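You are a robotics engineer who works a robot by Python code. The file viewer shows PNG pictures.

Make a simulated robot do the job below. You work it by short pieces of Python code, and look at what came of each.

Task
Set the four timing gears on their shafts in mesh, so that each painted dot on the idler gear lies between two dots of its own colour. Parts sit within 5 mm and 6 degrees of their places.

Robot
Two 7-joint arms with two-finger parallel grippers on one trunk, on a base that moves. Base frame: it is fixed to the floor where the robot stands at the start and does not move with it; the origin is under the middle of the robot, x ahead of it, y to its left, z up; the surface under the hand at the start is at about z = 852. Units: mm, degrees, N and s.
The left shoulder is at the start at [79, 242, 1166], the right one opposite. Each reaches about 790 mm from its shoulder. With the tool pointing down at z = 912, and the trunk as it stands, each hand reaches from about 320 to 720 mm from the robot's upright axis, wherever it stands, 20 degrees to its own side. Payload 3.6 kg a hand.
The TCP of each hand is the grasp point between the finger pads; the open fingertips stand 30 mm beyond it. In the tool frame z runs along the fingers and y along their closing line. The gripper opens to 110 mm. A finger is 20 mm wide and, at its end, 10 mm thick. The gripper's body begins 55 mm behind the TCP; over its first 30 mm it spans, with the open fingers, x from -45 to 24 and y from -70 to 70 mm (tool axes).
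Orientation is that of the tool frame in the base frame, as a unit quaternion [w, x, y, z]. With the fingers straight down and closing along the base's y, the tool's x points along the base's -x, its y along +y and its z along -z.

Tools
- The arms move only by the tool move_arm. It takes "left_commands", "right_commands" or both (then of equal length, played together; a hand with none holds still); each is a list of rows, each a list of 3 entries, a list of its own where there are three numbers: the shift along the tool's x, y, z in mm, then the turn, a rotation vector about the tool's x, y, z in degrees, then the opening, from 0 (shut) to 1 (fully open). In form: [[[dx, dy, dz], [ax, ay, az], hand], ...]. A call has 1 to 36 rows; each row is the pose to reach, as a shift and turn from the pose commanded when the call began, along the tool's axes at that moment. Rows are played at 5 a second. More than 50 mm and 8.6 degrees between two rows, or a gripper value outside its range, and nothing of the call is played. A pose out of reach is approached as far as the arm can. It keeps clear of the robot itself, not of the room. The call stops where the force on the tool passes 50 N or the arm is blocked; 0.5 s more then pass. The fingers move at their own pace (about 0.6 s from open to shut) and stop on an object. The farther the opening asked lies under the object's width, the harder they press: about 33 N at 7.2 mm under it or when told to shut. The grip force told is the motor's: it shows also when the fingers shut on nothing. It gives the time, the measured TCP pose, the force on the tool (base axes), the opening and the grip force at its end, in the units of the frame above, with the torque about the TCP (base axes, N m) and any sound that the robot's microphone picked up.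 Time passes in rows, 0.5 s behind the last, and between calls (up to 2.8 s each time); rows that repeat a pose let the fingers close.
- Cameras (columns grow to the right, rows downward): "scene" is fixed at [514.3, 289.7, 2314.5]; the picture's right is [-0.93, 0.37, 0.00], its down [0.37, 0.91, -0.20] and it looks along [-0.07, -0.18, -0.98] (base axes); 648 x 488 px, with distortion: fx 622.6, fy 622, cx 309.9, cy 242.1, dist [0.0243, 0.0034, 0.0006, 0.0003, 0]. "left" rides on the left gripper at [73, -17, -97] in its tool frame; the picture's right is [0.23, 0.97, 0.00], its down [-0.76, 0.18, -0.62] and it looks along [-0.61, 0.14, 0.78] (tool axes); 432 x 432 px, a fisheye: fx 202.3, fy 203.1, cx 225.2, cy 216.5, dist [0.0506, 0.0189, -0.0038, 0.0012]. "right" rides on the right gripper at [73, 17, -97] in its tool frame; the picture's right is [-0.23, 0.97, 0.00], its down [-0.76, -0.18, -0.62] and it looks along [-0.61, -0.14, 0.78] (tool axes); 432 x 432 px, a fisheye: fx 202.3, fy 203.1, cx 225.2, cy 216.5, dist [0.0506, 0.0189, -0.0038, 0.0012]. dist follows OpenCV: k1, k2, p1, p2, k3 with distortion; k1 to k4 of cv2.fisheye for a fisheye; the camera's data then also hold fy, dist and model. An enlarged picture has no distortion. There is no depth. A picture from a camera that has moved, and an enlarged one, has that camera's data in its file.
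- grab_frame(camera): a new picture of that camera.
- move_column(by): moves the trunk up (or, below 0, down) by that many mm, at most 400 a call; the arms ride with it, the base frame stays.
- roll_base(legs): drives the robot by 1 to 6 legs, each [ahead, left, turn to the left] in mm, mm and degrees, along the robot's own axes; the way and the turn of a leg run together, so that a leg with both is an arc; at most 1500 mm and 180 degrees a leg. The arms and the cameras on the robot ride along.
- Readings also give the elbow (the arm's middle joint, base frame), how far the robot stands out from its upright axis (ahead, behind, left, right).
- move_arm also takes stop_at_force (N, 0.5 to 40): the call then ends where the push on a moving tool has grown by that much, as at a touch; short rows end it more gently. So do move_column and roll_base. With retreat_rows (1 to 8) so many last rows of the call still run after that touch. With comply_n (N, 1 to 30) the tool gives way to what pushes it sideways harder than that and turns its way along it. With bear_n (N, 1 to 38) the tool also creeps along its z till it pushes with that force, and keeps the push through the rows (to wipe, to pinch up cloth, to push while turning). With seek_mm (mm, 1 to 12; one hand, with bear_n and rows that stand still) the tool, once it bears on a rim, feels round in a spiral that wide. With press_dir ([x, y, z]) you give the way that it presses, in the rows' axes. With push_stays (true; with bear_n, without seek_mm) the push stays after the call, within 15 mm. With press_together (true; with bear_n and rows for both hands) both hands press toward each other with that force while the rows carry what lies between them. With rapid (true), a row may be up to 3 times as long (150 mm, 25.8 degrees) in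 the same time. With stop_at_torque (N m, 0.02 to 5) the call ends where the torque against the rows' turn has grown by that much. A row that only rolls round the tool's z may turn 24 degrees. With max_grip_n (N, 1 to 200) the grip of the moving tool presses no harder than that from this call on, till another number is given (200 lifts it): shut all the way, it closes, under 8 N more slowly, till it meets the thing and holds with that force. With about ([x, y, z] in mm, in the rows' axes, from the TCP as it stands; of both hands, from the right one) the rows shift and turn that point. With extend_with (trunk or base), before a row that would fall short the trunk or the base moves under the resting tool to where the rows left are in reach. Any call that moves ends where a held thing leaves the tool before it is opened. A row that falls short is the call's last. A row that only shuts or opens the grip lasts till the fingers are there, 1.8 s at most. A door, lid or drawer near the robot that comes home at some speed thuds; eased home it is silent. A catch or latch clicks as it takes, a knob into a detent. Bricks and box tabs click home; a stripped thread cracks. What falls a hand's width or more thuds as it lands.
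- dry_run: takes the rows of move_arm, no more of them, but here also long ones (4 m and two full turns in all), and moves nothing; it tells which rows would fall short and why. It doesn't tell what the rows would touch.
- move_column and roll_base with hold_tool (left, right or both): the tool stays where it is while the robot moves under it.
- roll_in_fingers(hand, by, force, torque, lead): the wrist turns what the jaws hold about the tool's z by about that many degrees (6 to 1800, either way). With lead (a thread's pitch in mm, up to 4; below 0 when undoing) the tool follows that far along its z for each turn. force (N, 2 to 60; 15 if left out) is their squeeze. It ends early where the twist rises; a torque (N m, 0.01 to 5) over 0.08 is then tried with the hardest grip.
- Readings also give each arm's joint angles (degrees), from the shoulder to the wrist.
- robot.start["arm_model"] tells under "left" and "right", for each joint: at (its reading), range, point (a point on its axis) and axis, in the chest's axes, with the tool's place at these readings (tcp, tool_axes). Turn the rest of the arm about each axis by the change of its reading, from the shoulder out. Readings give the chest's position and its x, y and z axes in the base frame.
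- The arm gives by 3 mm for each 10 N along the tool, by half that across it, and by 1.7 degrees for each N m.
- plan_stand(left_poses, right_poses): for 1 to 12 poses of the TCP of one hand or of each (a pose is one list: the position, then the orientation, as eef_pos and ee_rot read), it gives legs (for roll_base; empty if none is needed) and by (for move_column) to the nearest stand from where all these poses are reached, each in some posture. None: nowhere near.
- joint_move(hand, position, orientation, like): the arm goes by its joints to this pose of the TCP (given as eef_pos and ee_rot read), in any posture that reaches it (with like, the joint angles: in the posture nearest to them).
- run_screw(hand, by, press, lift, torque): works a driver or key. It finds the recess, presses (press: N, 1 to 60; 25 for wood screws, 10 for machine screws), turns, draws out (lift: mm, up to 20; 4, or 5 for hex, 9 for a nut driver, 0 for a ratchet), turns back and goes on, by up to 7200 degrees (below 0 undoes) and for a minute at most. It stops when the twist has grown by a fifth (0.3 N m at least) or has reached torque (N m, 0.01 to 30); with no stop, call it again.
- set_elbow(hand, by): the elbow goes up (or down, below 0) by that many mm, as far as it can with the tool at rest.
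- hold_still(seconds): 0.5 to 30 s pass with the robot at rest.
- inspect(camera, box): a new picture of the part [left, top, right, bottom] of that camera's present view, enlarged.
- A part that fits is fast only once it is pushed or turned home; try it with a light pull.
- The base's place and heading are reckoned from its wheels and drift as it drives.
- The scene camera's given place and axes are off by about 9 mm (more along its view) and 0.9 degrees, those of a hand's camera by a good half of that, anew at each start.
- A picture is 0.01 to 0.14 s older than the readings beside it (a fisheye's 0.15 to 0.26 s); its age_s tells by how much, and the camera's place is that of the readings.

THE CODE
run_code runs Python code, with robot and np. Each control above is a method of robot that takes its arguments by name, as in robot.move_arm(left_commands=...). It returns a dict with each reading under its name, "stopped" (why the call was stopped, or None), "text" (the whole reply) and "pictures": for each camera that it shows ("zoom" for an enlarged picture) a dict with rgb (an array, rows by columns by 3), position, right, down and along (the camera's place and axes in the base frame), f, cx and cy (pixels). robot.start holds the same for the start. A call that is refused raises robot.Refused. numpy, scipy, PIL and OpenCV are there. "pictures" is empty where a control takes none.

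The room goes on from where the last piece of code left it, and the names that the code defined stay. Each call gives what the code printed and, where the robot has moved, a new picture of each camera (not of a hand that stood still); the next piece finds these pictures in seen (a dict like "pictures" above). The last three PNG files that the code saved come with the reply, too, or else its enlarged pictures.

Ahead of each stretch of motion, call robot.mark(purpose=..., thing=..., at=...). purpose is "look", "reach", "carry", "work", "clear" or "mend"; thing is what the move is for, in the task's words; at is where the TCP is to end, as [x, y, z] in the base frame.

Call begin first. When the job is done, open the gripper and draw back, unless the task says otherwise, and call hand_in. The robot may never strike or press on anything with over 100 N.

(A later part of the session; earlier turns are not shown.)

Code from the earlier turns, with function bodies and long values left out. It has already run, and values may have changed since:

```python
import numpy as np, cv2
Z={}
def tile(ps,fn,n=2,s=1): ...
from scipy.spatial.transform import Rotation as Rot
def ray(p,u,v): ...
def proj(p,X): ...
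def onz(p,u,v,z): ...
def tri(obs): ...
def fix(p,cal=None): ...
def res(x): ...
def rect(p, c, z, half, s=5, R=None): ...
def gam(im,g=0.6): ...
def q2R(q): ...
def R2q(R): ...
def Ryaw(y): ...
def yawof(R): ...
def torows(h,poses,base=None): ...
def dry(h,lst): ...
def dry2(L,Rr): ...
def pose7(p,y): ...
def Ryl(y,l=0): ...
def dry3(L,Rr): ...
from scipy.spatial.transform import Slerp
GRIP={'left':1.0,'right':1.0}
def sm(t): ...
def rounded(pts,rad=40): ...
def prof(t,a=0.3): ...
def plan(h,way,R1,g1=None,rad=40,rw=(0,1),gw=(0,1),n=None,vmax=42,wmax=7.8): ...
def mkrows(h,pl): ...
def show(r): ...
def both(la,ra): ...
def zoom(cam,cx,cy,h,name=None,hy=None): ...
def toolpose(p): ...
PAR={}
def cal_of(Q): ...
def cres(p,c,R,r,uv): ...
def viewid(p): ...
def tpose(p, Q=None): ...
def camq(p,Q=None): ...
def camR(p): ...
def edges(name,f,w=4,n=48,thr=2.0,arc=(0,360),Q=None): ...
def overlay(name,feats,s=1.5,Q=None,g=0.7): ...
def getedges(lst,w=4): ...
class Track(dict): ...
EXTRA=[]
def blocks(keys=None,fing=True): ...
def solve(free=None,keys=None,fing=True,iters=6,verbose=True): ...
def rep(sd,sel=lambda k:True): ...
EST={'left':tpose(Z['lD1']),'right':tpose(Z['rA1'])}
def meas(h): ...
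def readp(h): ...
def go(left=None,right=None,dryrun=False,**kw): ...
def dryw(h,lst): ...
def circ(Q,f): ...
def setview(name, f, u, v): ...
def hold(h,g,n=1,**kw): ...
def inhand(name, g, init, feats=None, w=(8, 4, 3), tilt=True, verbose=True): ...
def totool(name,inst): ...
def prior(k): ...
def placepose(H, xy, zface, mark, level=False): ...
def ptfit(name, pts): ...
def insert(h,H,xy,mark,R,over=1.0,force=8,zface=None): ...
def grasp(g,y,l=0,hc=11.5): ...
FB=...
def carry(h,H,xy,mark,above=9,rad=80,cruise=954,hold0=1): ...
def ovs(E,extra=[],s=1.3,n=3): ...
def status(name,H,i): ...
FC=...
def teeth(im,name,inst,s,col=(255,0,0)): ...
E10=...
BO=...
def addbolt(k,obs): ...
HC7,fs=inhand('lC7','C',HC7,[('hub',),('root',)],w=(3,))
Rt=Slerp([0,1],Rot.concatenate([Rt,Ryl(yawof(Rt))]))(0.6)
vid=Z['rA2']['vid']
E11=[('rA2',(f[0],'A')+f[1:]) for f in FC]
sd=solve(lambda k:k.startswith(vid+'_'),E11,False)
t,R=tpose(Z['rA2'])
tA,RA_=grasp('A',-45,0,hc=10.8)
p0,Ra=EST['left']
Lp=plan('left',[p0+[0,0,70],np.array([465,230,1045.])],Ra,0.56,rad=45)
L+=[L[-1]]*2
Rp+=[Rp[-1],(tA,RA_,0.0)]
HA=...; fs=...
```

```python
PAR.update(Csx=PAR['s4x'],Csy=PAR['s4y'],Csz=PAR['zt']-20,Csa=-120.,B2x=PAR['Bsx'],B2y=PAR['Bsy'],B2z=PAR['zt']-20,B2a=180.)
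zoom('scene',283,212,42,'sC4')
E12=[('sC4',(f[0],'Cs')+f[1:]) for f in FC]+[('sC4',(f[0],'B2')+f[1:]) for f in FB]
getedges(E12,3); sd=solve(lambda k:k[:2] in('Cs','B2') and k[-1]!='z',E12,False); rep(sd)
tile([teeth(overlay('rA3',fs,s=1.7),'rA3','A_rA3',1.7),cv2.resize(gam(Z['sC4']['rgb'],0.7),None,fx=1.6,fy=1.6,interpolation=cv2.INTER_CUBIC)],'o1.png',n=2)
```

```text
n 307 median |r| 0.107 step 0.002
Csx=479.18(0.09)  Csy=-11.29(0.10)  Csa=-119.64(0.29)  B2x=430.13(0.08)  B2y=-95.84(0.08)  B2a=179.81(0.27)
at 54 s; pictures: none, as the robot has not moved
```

View /workdir/runs/start0/o1.png

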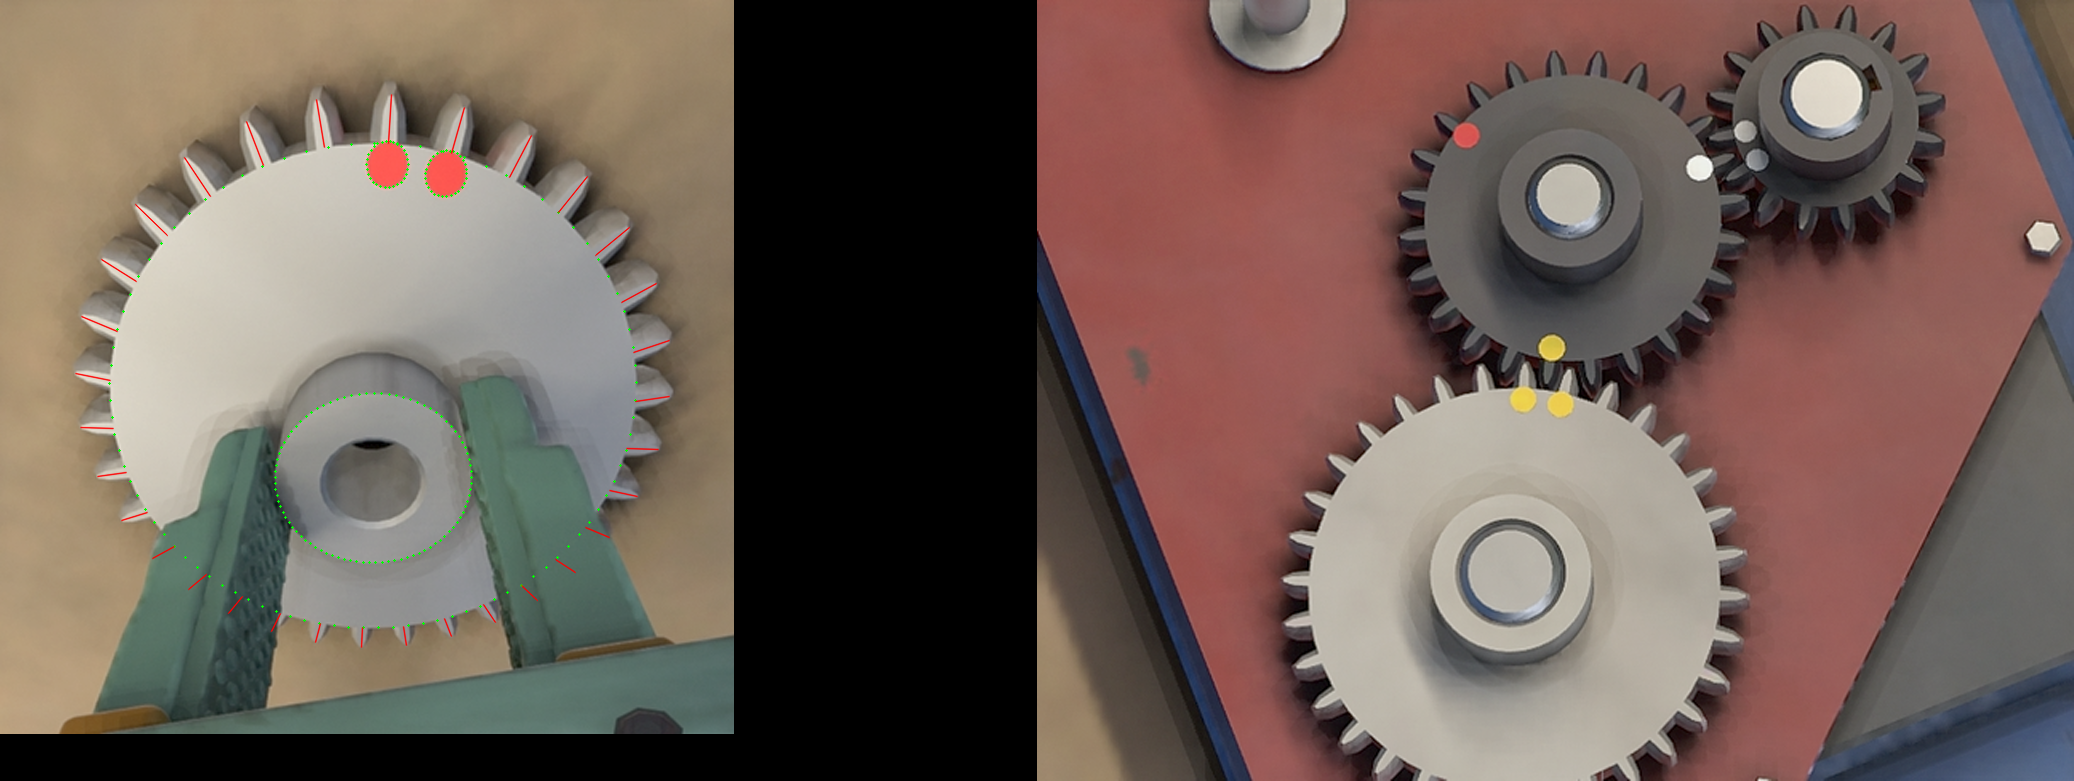

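```python
L=carry('right',HA,(PAR['s1x'],PAR['s1y']),120.15,hold0=2,rad=70)
if go(None,L,dryrun=True):
    robot.mark(purpose='carry',thing='gear with the red dots',at=L[-1][0].tolist())
    r=go(None,L,max_grip_n=30); EST['right']=L[-1][:2]
    zoom('right',226,170,84,'rA4'); tpose(Z['rA4'])
    HA4,fs=inhand('rA4','A',HA,FC)
    tile([teeth(overlay('rA4',fs,s=2),'rA4','A_rA4',2)],'o.png',n=1)
```

```text
turn 6.247370750354094 rows 15
[[ 517.25 -395.31  838.61]
 [ 517.25 -395.31  838.61]
 [ 517.14 -394.68  843.54]
 [ 516.81 -392.78  858.35]
 [ 516.24 -389.63  883.04]
 [ 514.69 -380.84  915.74]
 [ 510.63 -357.94  942.37]
 [ 504.74 -324.65  953.29]
 [ 498.5  -289.39  954.  ]
 [ 492.26 -254.09  953.98]
 [ 486.33 -220.62  952.28]
 [ 482.08 -196.6   947.54]
 [ 479.81 -183.78  940.49]
 [ 479.31 -180.93  936.47]
 [ 479.31 -180.93  936.47]]
dry: every row is in reach
left [465.0, 230.8, 1044.9] yaw -86.60 z [0.0, -0.003, -1.0] F [-0.2, -0.3, 0.1] T [0.02, 0.02, -0.02] gap 61.5 0.1 [107.1, 50.7, -84.9, 110.6, 140.1, -121.6, 16.0]
right [477.4, -179.7, 983.7] yaw -38.79 z [0.001, 0.004, -1.0] F [-0.7, 0.3, -8.5] T [-0.03, -0.01, -0.02] gap 35.3 32.8 [114.4, 41.2, -105.5, 108.0, -110.9, 97.2, -106.2]
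{'stopped': None, 't': 57.6, "right joints allow a turn about the tool's z of": [310.0, -70.0], 'trunk travel left (down, up)': [-278.0, 485.0], 'robot x, y, heading': [-2.3, -1.6, -0.1], 'stands out': [535.0, 270.0, 531.0, 495.0], 'chest position': [61.6, -0.9, 1162.3], 'chest axes': [[0.9852, 0.0, -0.1716], [0.0, 1.0, 0.0002], [0.1716, -0.0002, 0.9852]]}
rA4 tool frame: face centre [ 0.37 -0.06 34.36] axis [-0.0008, -0.0025, -1.0] mark dir 21.02 sd [0.1  0.09 0.21 0.19 0.29 0.3 ]
at 58 s; pictures: scene, right, o.png
```

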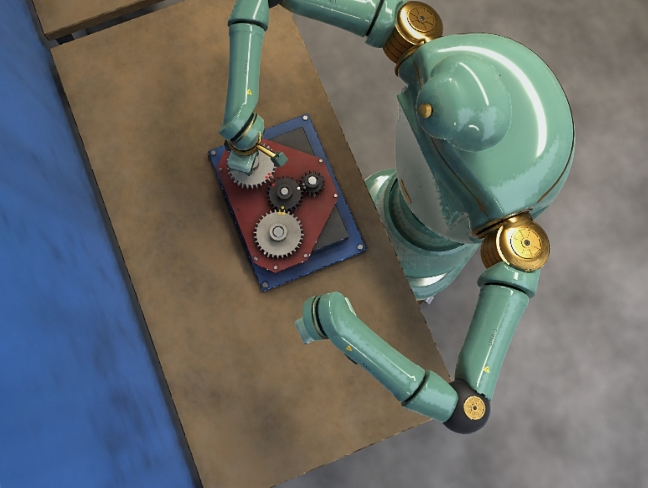

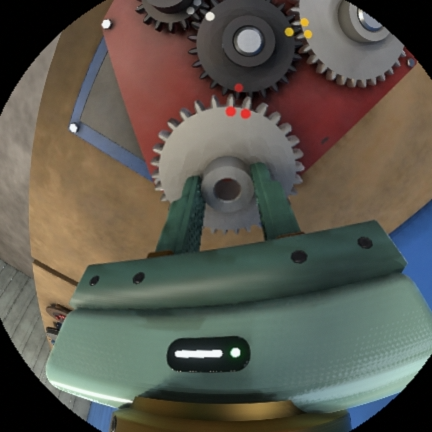

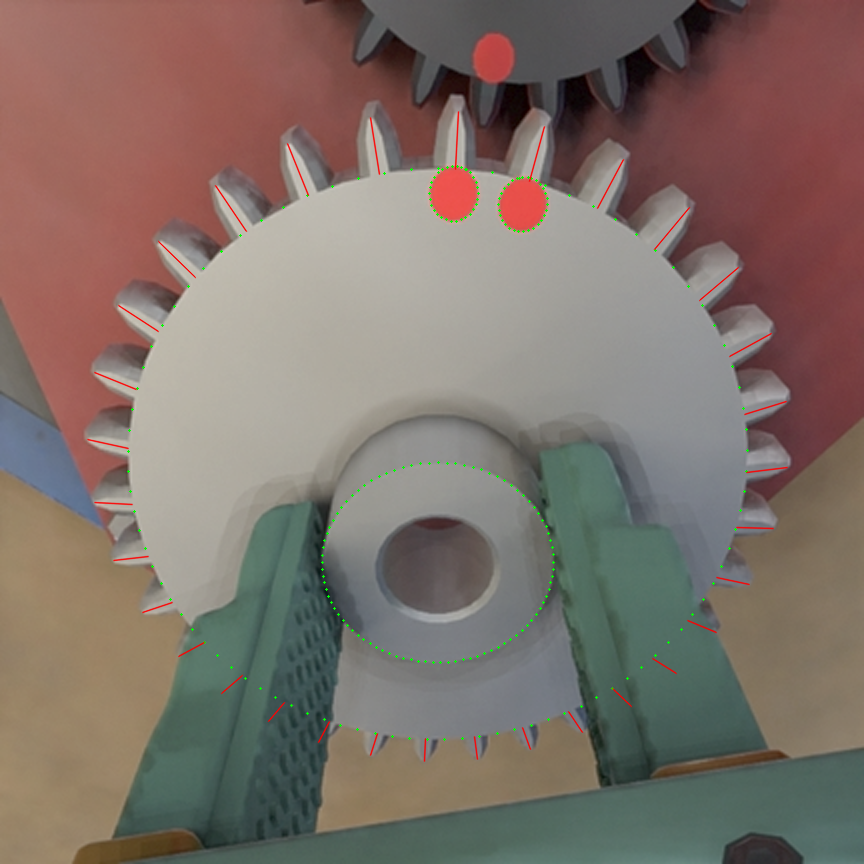

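```python
zoom('right',246,50,50,'rB1'); zoom('right',335,45,45,'rC1'); zoom('right',172,20,30,'rD1',hy=20); zoom('scene',262,182,36,'sA4')
for k in ('rB1','rC1','rD1'): tpose(Z[k])
E13=[('rB1',(f[0],'B2')+f[1:]) for f in FB]+[('rB1',('top','2')),('rC1',('root','Cs')),('rC1',('dot','Cs',0)),('rC1',('dot','Cs',1)),('rD1',('root','Ds')),('rA4',('dot','B2',1))]
ovs(E13,s=1.4,n=2); print(tpose(Z['rB1'])[0],EST['right'][0])
```

```text
[ 479.04 -179.07  983.85] [ 479.5  -181.26  982.83]
at 58 s; pictures: o.png
```

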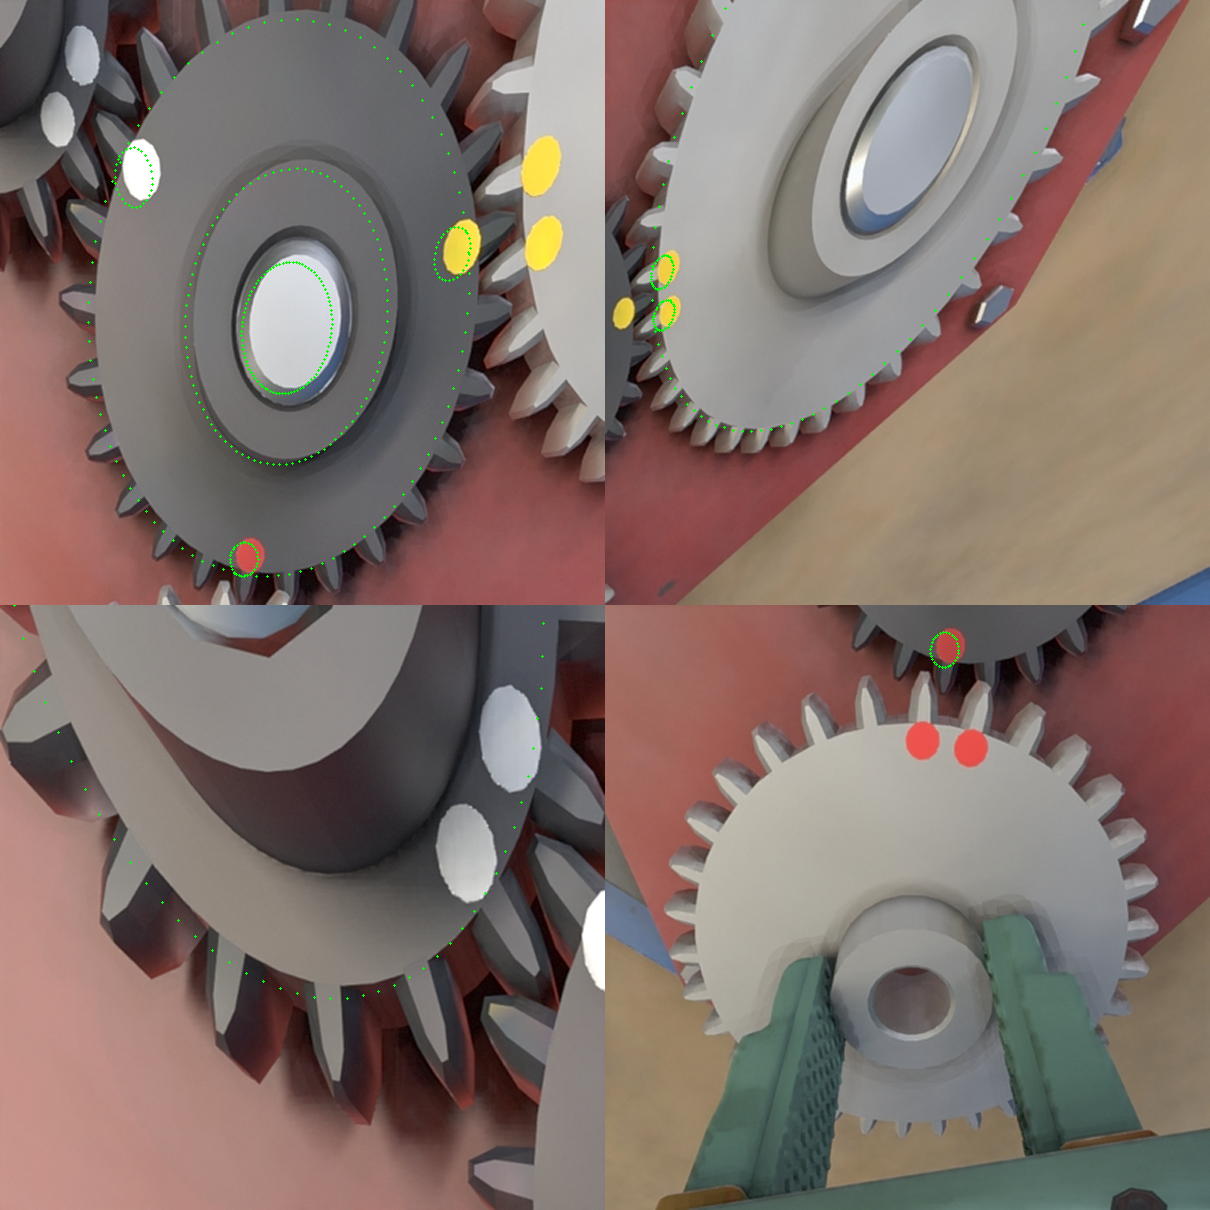

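```python
ptfit('rB1',[('rB1',('top','2'),295/1.4,321/1.4),('rB1',('dot','B2',0),141/1.4,170/1.4),('rB1',('dot','B2',1),249/1.4,555/1.4),('rB1',('dot','B2',2),462/1.4,247/1.4),('rC1',('top','4'),(917-605)/1.4,130/1.4),('rD1',('dot','Ds',1),466/1.4,(853-605)/1.4)])
vid=Z['rB1']['vid']
E13+=[('rC1',('top','4')),('rC1',('hub','Cs')),('rD1',('dot','Ds',0)),('rD1',('dot','Ds',1))]
getedges(E13,4); sd=solve(lambda k:k.startswith(vid+'_'),E13,False); getedges(E13,3)
sd=solve(); rep(sd,lambda k:k.startswith(('right','s1','s2','s4','z','B2','Cs','Ds',vid+'_')))
HA4,fs=inhand('rA4','A',HA4,FC,w=(3,))
status('rA4',HA4,'1'); print(EST['right'][0])
tile([overlay('rB1',[f for m,f in E13 if m=='rB1'],s=1.5),teeth(overlay('sA4',[('root','A_rA4'),('dot','A_rA4',0),('dot','A_rA4',1)],s=1.5),'sA4','A_rA4',1.5)[:,:900]],'o.png',n=2)
```

```text
view [-0.77 -1.68 -0.87 -0.07  0.14 -0.21]
n 431 median |r| 0.222 step 0.01
n 5626 median |r| 0.188 step 0.008
right0=-1.51(0.29)  right1=4.79(0.35)  right2=-0.14(0.45)  right3=-0.17(0.11)  right4=0.03(0.10)  right5=-0.13(0.06)  s1x=479.43(0.32)  s1y=-180.71(0.32)  s1rt=6.47(0.03)  s1rc=17.85(0.04)  s2x=430.35(0.29)  s2y=-95.84(0.28)  s2rt=7.97(0.02)  s2rc=17.82(0.04)  s4x=479.34(0.29)  s4y=-10.87(0.25)  s4rt=10.46(0.03)  s4rc=19.83(0.05)  zt=927.48(0.55)  zc=894.75(0.57)  zf=851.20(0.58)  Dsx=360.61(0.29)  Dsy=-95.94(0.29)  Dsz=907.47(0.57)  Dsa=-0.11(0.16)  zb=895.74(0.62)  Csx=479.27(0.30)  Csy=-11.11(0.26)  Csz=907.49(0.59)  Csa=-119.69(0.19)  B2x=430.27(0.29)  B2y=-95.62(0.28)  B2z=907.52(0.59)  B2a=179.79(0.13)  v20_0=-0.39(0.33)  v20_1=-1.10(0.32)  v20_2=-0.38(0.39)  v20_3=-0.07(0.12)  v20_4=0.06(0.12)  v20_5=0.04(0.08)
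rA4 tool frame: face centre [ 0.37 -0.06 34.37] axis [-0.0009, -0.0024, -1.0] mark dir 21.02 sd [0.1  0.09 0.21 0.19 0.29 0.3 ]
tool [ 478.65 -180.18  983.47] -38.636788375807676 [0.0028, 0.001, -1.0]
bore bottom [ 478.47 -179.91  937.1 ] shaft [ 479.43 -180.71  927.48] mark/tilt [120.35  -0.21   0.2 ] [-0.0036, -0.0035, 1.0]
[ 479.5  -181.26  982.83]
at 58 s; pictures: o.png
```

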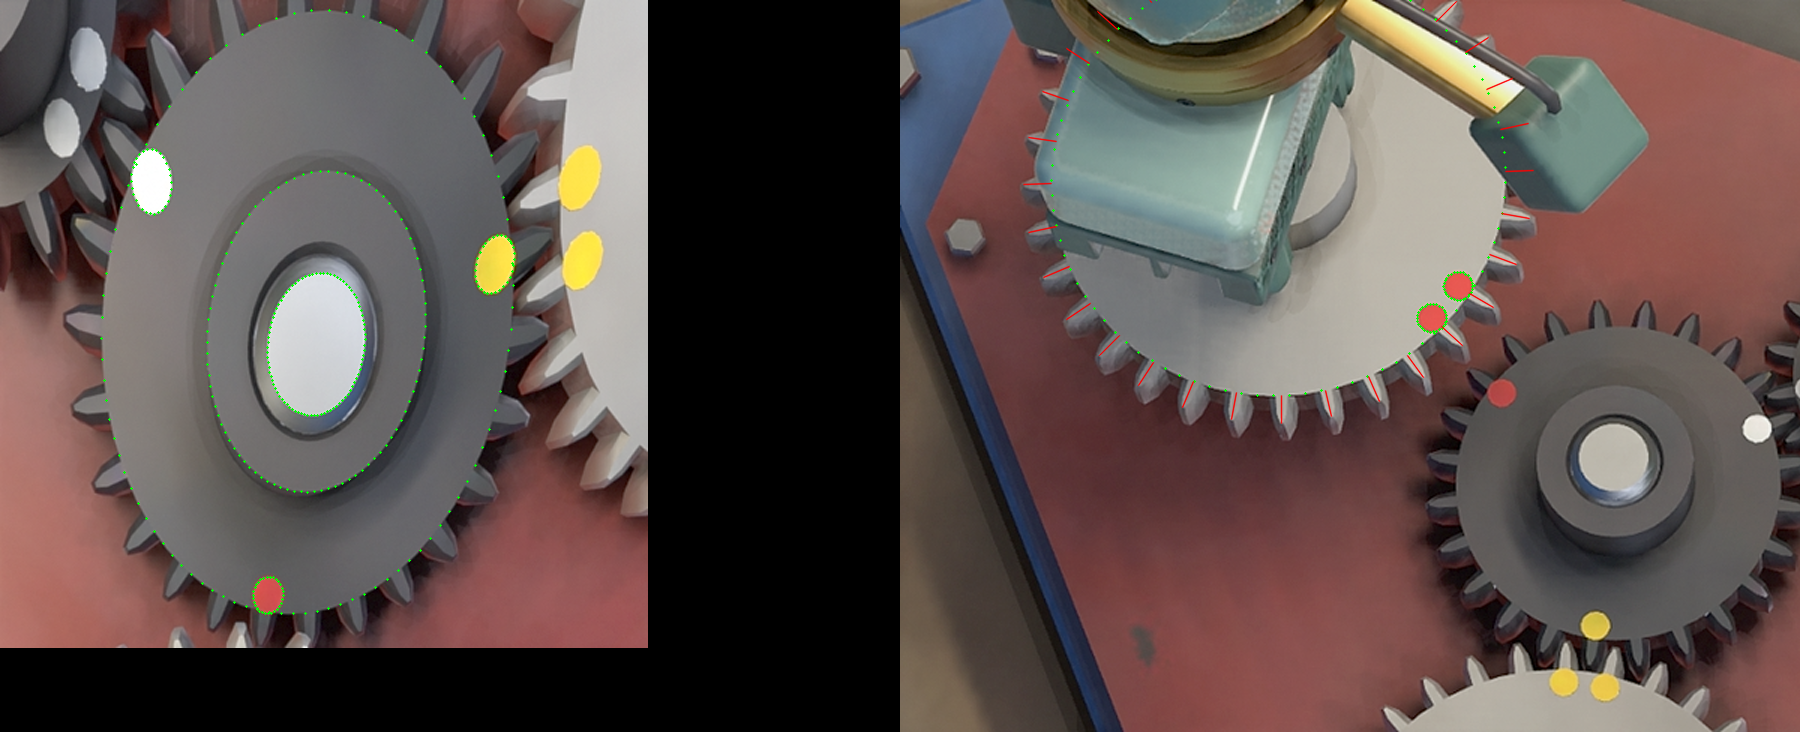

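```python
EST['right']=tpose(Z['rA4'])
Rt=Rot.from_euler('z',120.15,degrees=True)*HA4[1].inv(); Rt=Slerp([0,1],Rot.concatenate([Rt,Ryl(yawof(Rt))]))(0.6)
L=insert('right',HA4,(PAR['s1x'],PAR['s1y']),0,Rt,zface=PAR['zt']-20.6)
print(len(L),L[-1][0],np.degrees((Rt*EST['right'][1].inv()).as_rotvec()))
robot.mark(purpose='carry',thing='gear with the red dots',at=L[-1][0].tolist())
r=go(None,L,stop_at_force=13)
zoom('right',228,150,90,'rA5'); HA5,fs=inhand('rA5','A',HA4,FC); print(tpose(Z['rA5'])[0])
tile([overlay('rA5',fs,s=2)],'o.png',n=1)
```

```text
10 [ 479.77 -180.86  941.25] [-0.12  0.18 -0.2 ]
left [463.3, 230.1, 1045.1] yaw -86.60 z [0.0, -0.003, -1.0] F [-0.6, -0.1, -0.5] T [0.01, -0.01, 0.03] gap 61.5 0.0 [107.1, 50.7, -84.9, 110.6, 140.0, -121.6, 16.0]
right [478.8, -180.2, 942.8] yaw -38.65 z [0.001, -0.004, -1.0] F [2.9, -2.6, -8.7] T [-0.03, -0.01, 0.0] gap 35.3 32.8 [109.6, 40.5, -107.2, 107.6, -114.1, 93.0, -103.5]
{'stopped': None, 't': 60.1, "right joints allow a turn about the tool's z of": [300.0, -70.0], 'trunk travel left (down, up)': [-278.0, 485.0], 'robot x, y, heading': [-2.3, -1.6, -0.1], 'stands out': [536.0, 270.0, 530.0, 494.0], 'chest position': [61.9, -1.2, 1162.3], 'chest axes': [[0.9851, 0.0, -0.1718], [0.0001, 1.0, 0.0005], [0.1718, -0.0005, 0.9851]]}
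rA5 tool frame: face centre [ 0.4  -0.06 34.33] axis [-0.0007, 0.0003, -1.0] mark dir 20.99 sd [0.11 0.1  0.24 0.22 0.33 0.34]
[ 480.62 -179.73  941.97]
at 60 s; pictures: scene, right, o.png
```

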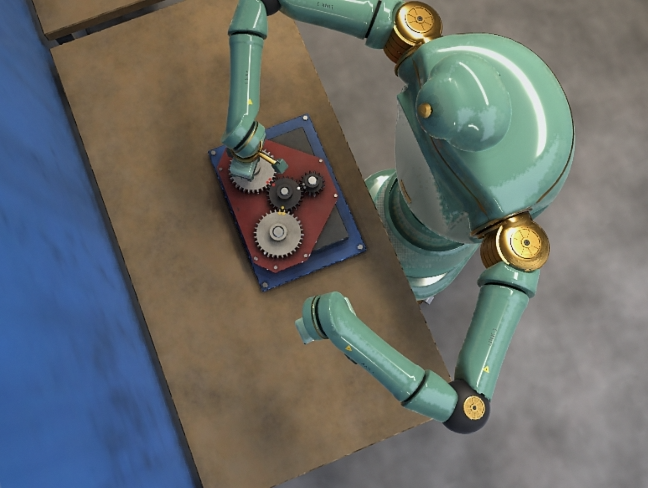

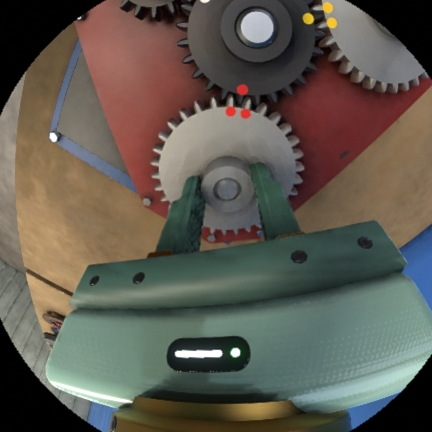

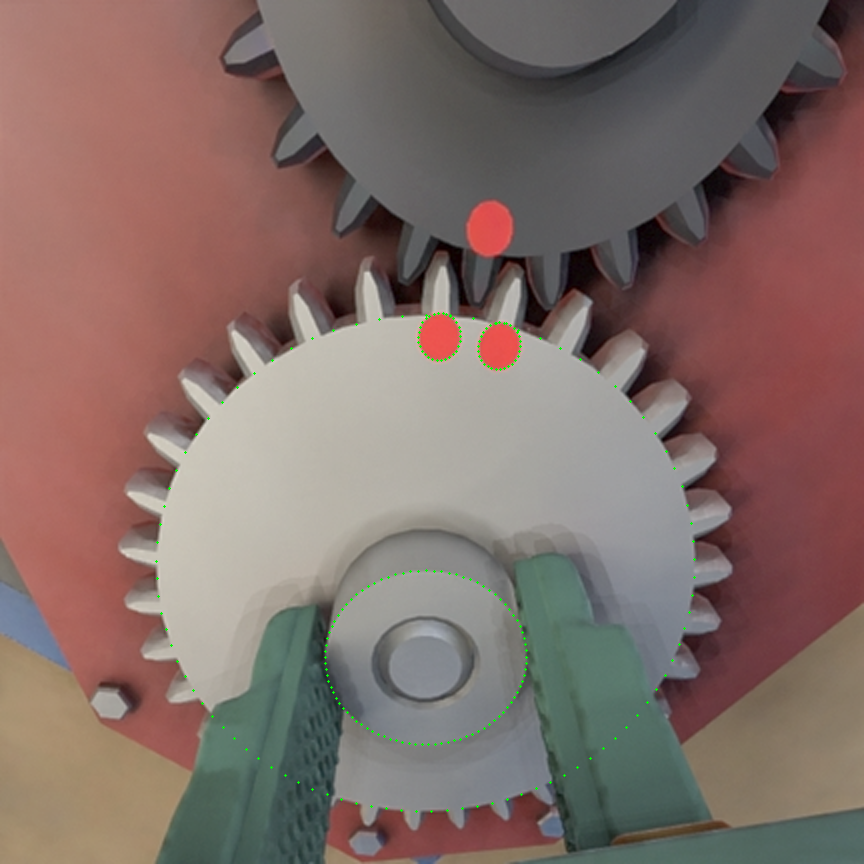

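```python
zoom('right',250,50,50,'rB2'); zoom('right',227,188,24,'rA6'); tpose(Z['rB2']); tpose(Z['rA6']); vid=Z['rB2']['vid']
ptfit('rA5',[('rA5',('dot','B2',1),490/2,228/2),('rA5',('top','1'),424/2,665/2)])
E14=[('rB2',(f[0],'B2')+f[1:]) for f in FB]+[('rB2',('top','2')),('rA5',('dot','B2',1)),('rA5',('root','B2')),('rA6',('top','1')),('rA5',('top','1'))]
for w in (8,5,3): getedges(E14,w); sd=solve(lambda k:k.startswith(vid+'_'),E14,False)
rep(sd); HA5,fs=inhand('rA5','A',HA5,FC,w=(3,)); status('rA5',HA5,'1'); print('seat bottom',PAR['B2z']-12)
ovs(E14,s=1.3,n=3)
```

```text
view [-0.85 -0.97  1.02 -0.    0.01  0.02]
n 300 median |r| 0.294 step 0.005
n 299 median |r| 0.25 step 0.006
n 295 median |r| 0.25 step 0.006
v21_0=-1.03(0.06)  v21_1=-0.82(0.06)  v21_2=1.25(0.09)  v21_3=0.09(0.09)  v21_4=0.08(0.11)  v21_5=0.03(0.03)
rA5 tool frame: face centre [ 0.41 -0.06 34.32] axis [-0.0007, -0.0001, -1.0] mark dir 20.98 sd [0.11 0.1  0.25 0.22 0.33 0.34]
tool [ 479.58 -180.55  943.21] -38.59456354856643 [-0.0004, -0.0055, -1.0]
bore bottom [ 479.21 -180.59  896.89] shaft [ 479.43 -180.71  927.48] mark/tilt [120.42   0.05  -0.29] [0.0009, 0.005, 1.0]
seat bottom 895.5188628340474
at 60 s; pictures: o.png
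```

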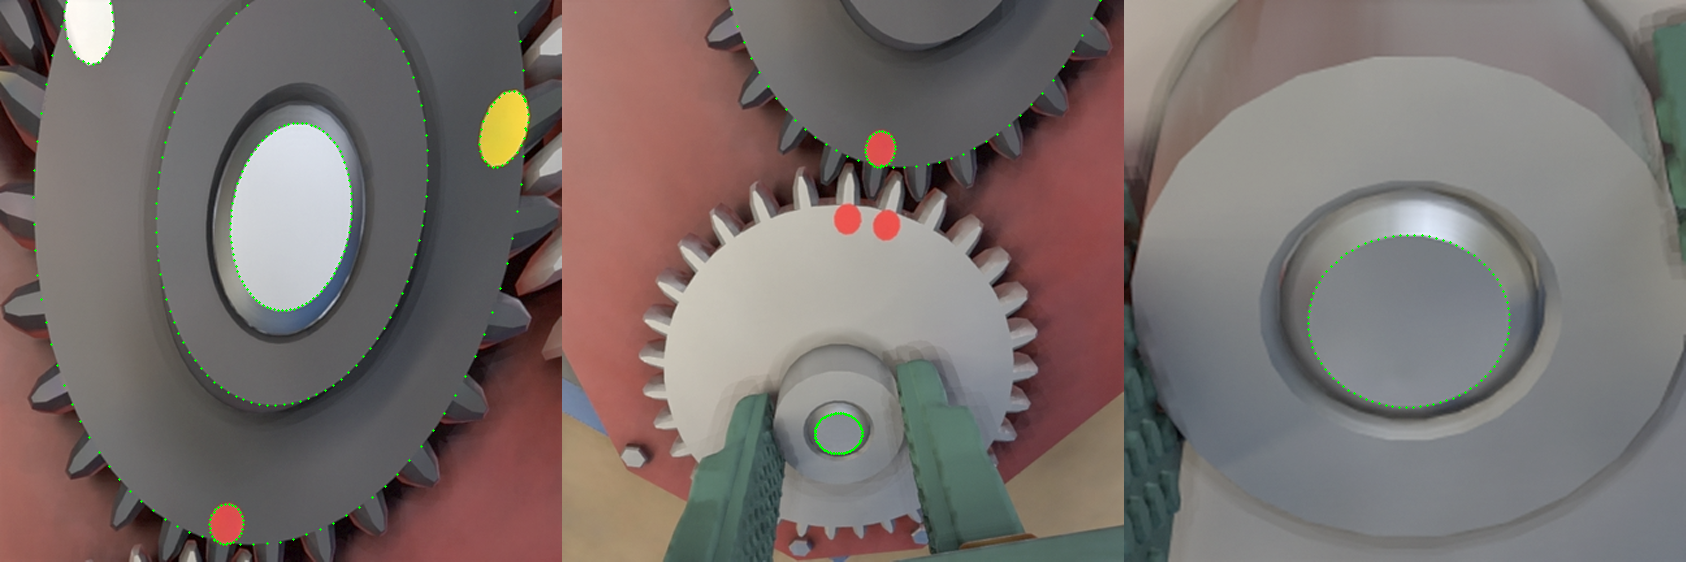

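```python
p0,Ra=L[-1][:2]; p1=p0+[0.3,-0.3,-1.8]
EST['right']=(p1,Ra); GRIP['right']=0.53
Lp=plan('right',[p1+[0,0,75],np.array([470,-340,1050.])],Ra,1.0,rad=45,gw=(0.35,1))
EST['right']=(p0,Ra); GRIP['right']=0.0
L2=[(p1,Ra,0.0),(p1,Ra,0.0),(p1,Ra,0.53)]+Lp
print(np.array([np.r_[l[0],l[2]] for l in L2]))
if go(None,L2,dryrun=True):
    robot.mark(purpose='clear',thing='gear with the red dots',at=L2[-1][0].tolist())
    r=go(None,L2); print(r['text'])
    zoom('scene',274,202,62,'sF')
    tile([cv2.resize(gam(Z['sF']['rgb'],0.7),None,fx=2,fy=2,interpolation=cv2.INTER_CUBIC)],'final.png',n=1)
```

```text
[[ 480.07 -181.16  939.45    0.  ]
 [ 480.07 -181.16  939.45    0.  ]
 [ 480.07 -181.16  939.45    0.53]
 [ 480.07 -181.16  947.82    0.53]
 [ 480.06 -181.23  972.96    0.53]
 [ 479.21 -194.64 1008.51    0.53]
 [ 476.95 -230.32 1025.45    0.59]
 [ 474.47 -269.49 1034.22    0.71]
 [ 472.07 -307.36 1042.69    0.84]
 [ 470.52 -331.84 1048.17    0.95]
 [ 470.   -340.   1050.      1.  ]]
dry: every row is in reach
left [464.4, 230.5, 1045.3] yaw -86.60 z [0.0, -0.003, -1.0] F [0.0, 0.3, -0.6] T [0.02, 0.03, -0.02] gap 61.5 0.0 [107.1, 50.7, -84.9, 110.6, 140.0, -121.6, 16.0]
right [468.7, -340.8, 1051.6] yaw -38.90 z [-0.004, -0.001, -1.0] F [-0.1, -0.8, 0.6] T [-0.02, 0.0, 0.02] gap 110.1 0.0 [129.5, 62.7, -112.4, 105.9, -112.0, 110.7, -136.3]
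{'stopped': None, 't': 63.0, "right joints allow a turn about the tool's z of": [340.0, -30.0], 'trunk travel left (down, up)': [-278.0, 485.0], 'robot x, y, heading': [-2.3, -1.6, -0.1], 'stands out': [522.0, 270.0, 531.0, 579.0], 'chest position': [61.5, -0.1, 1161.9], 'chest axes': [[0.9853, 0.0, -0.171], [0.0, 1.0, 0.0], [0.171, 0.0, 0.9853]]}
t: 63.0
left_eef_pos: [464.4, 230.5, 1045.3]
left_ee_rot: [0.001, 0.686, 0.728, -0.001]
left_wrist_force: [0.0, 0.3, -0.6]
left_torque: [0.02, 0.03, -0.02]
left_finger_gap: 61.5
left_grasp_force: 0.0
left_joint angles: [107.1, 50.7, -84.9, 110.6, 140.0, -121.6, 16.0]
left_elbow: [301.4, 464.7, 1187.8]
right_eef_pos: [468.7, -340.8, 1051.6]
right_ee_rot: [-0.002, 0.333, 0.943, -0.001]
right_wrist_force: [-0.1, -0.8, 0.6]
right_torque: [-0.02, 0.0, 0.02]
right_finger_gap: 110.1
right_grasp_force: 0.0
right_joint angles: [129.5, 62.7, -112.4, 105.9, -112.0, 110.7, -136.3]
right_elbow: [229.5, -506.1, 1229.3]
right joints allow a turn about the tool's z of: [340.0, -30.0]
trunk travel left (down, up): [-278.0, 485.0]
robot x, y, heading: [-2.3, -1.6, -0.1]
stands out: [522.0, 270.0, 531.0, 579.0]
chest position: [61.5, -0.1, 1161.9]
chest axes: [[0.9853, 0.0, -0.171], [0.0, 1.0, 0.0], [0.171, 0.0, 0.9853]]
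at 63 s; pictures: scene, right, final.png
```

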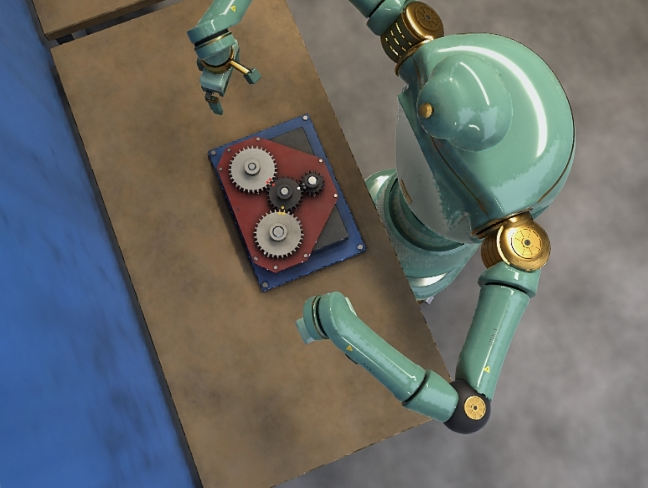

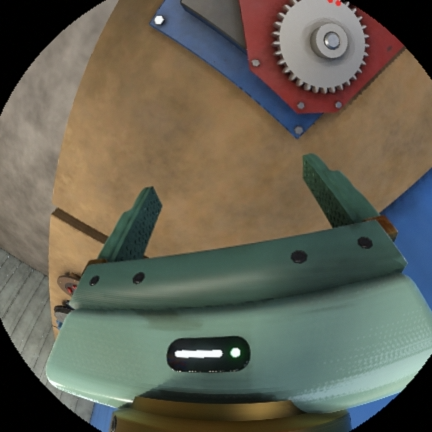

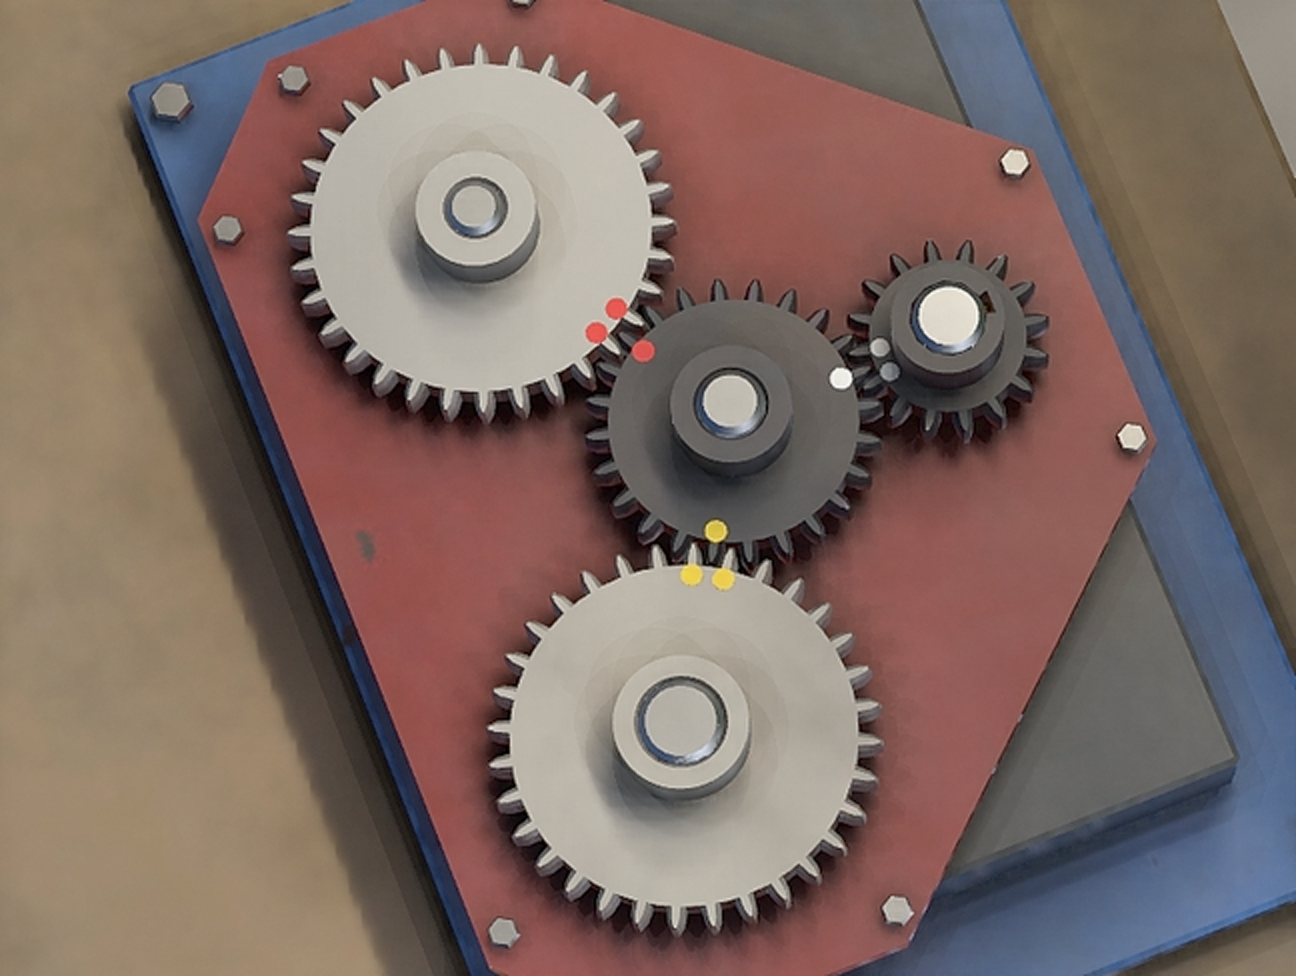

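```python
zoom('right',322,48,48,'rAF'); tpose(Z['rAF']); vid=Z['rAF']['vid']
EF=[]
for g,i,a,uv in (('A','1',120,(254,170)),('B','2',180,(285,194)),('C','4',-120,(279,234)),('D','3',0,(312,184))):
    inst=g+'F'; PAR.update({inst+'x':PAR[f's{i}x'],inst+'y':PAR[f's{i}y'],inst+'z':PAR['zt']-20,inst+'a':a})
    zoom('scene',*uv,30,'sF'+g); EF+=[('sF'+g,(f[0],inst)+f[1:]) for f in (FB if g=='B' else FC)]
ER=[('rAF',('top','1')),('rAF',('hub','AF')),('rAF',('root','AF'))]
getedges(EF,3)
for w in (10,6): getedges(ER,w); solve(lambda k:k.startswith(vid+'_'),ER,False,verbose=False)
getedges(ER,3)
sd=solve(lambda k:k[1:2]=='F' and (k[-1]!='z' or k[0]=='A') or k.startswith(vid+'_'),EF+ER,False)
for g,i,a in (('A','1',120),('B','2',180),('C','4',-120),('D','3',0)):
    print(g,'off axis %.2f mm'%np.hypot(PAR[g+'Fx']-PAR[f's{i}x'],PAR[g+'Fy']-PAR[f's{i}y']),'mark off %.2f deg'%(PAR[g+'Fa']-a))
print('face heights under the shaft tops',[round(PAR['zt']-PAR[k],2) for k in ('AFz','B2z','Csz','Dsz')])
tile([overlay('rAF',[f for m,f in ER],s=1.5)],'o.png',n=1)
```

```text
n 767 median |r| 0.15 step 0.009
A off axis 0.28 mm mark off 0.33 deg
B off axis 0.24 mm mark off -0.20 deg
C off axis 0.21 mm mark off 0.38 deg
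D off axis 0.37 mm mark off -0.13 deg
face heights under the shaft tops [np.float64(20.06), np.float64(19.96), np.float64(19.99), np.float64(20.01)]
at 63 s; pictures: o.png
```

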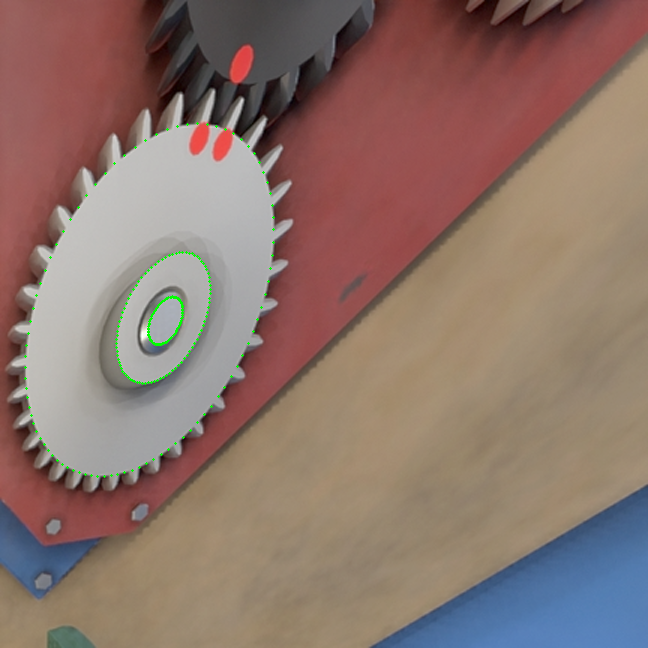

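Request:
hand_in()

```text
Handed in.
```

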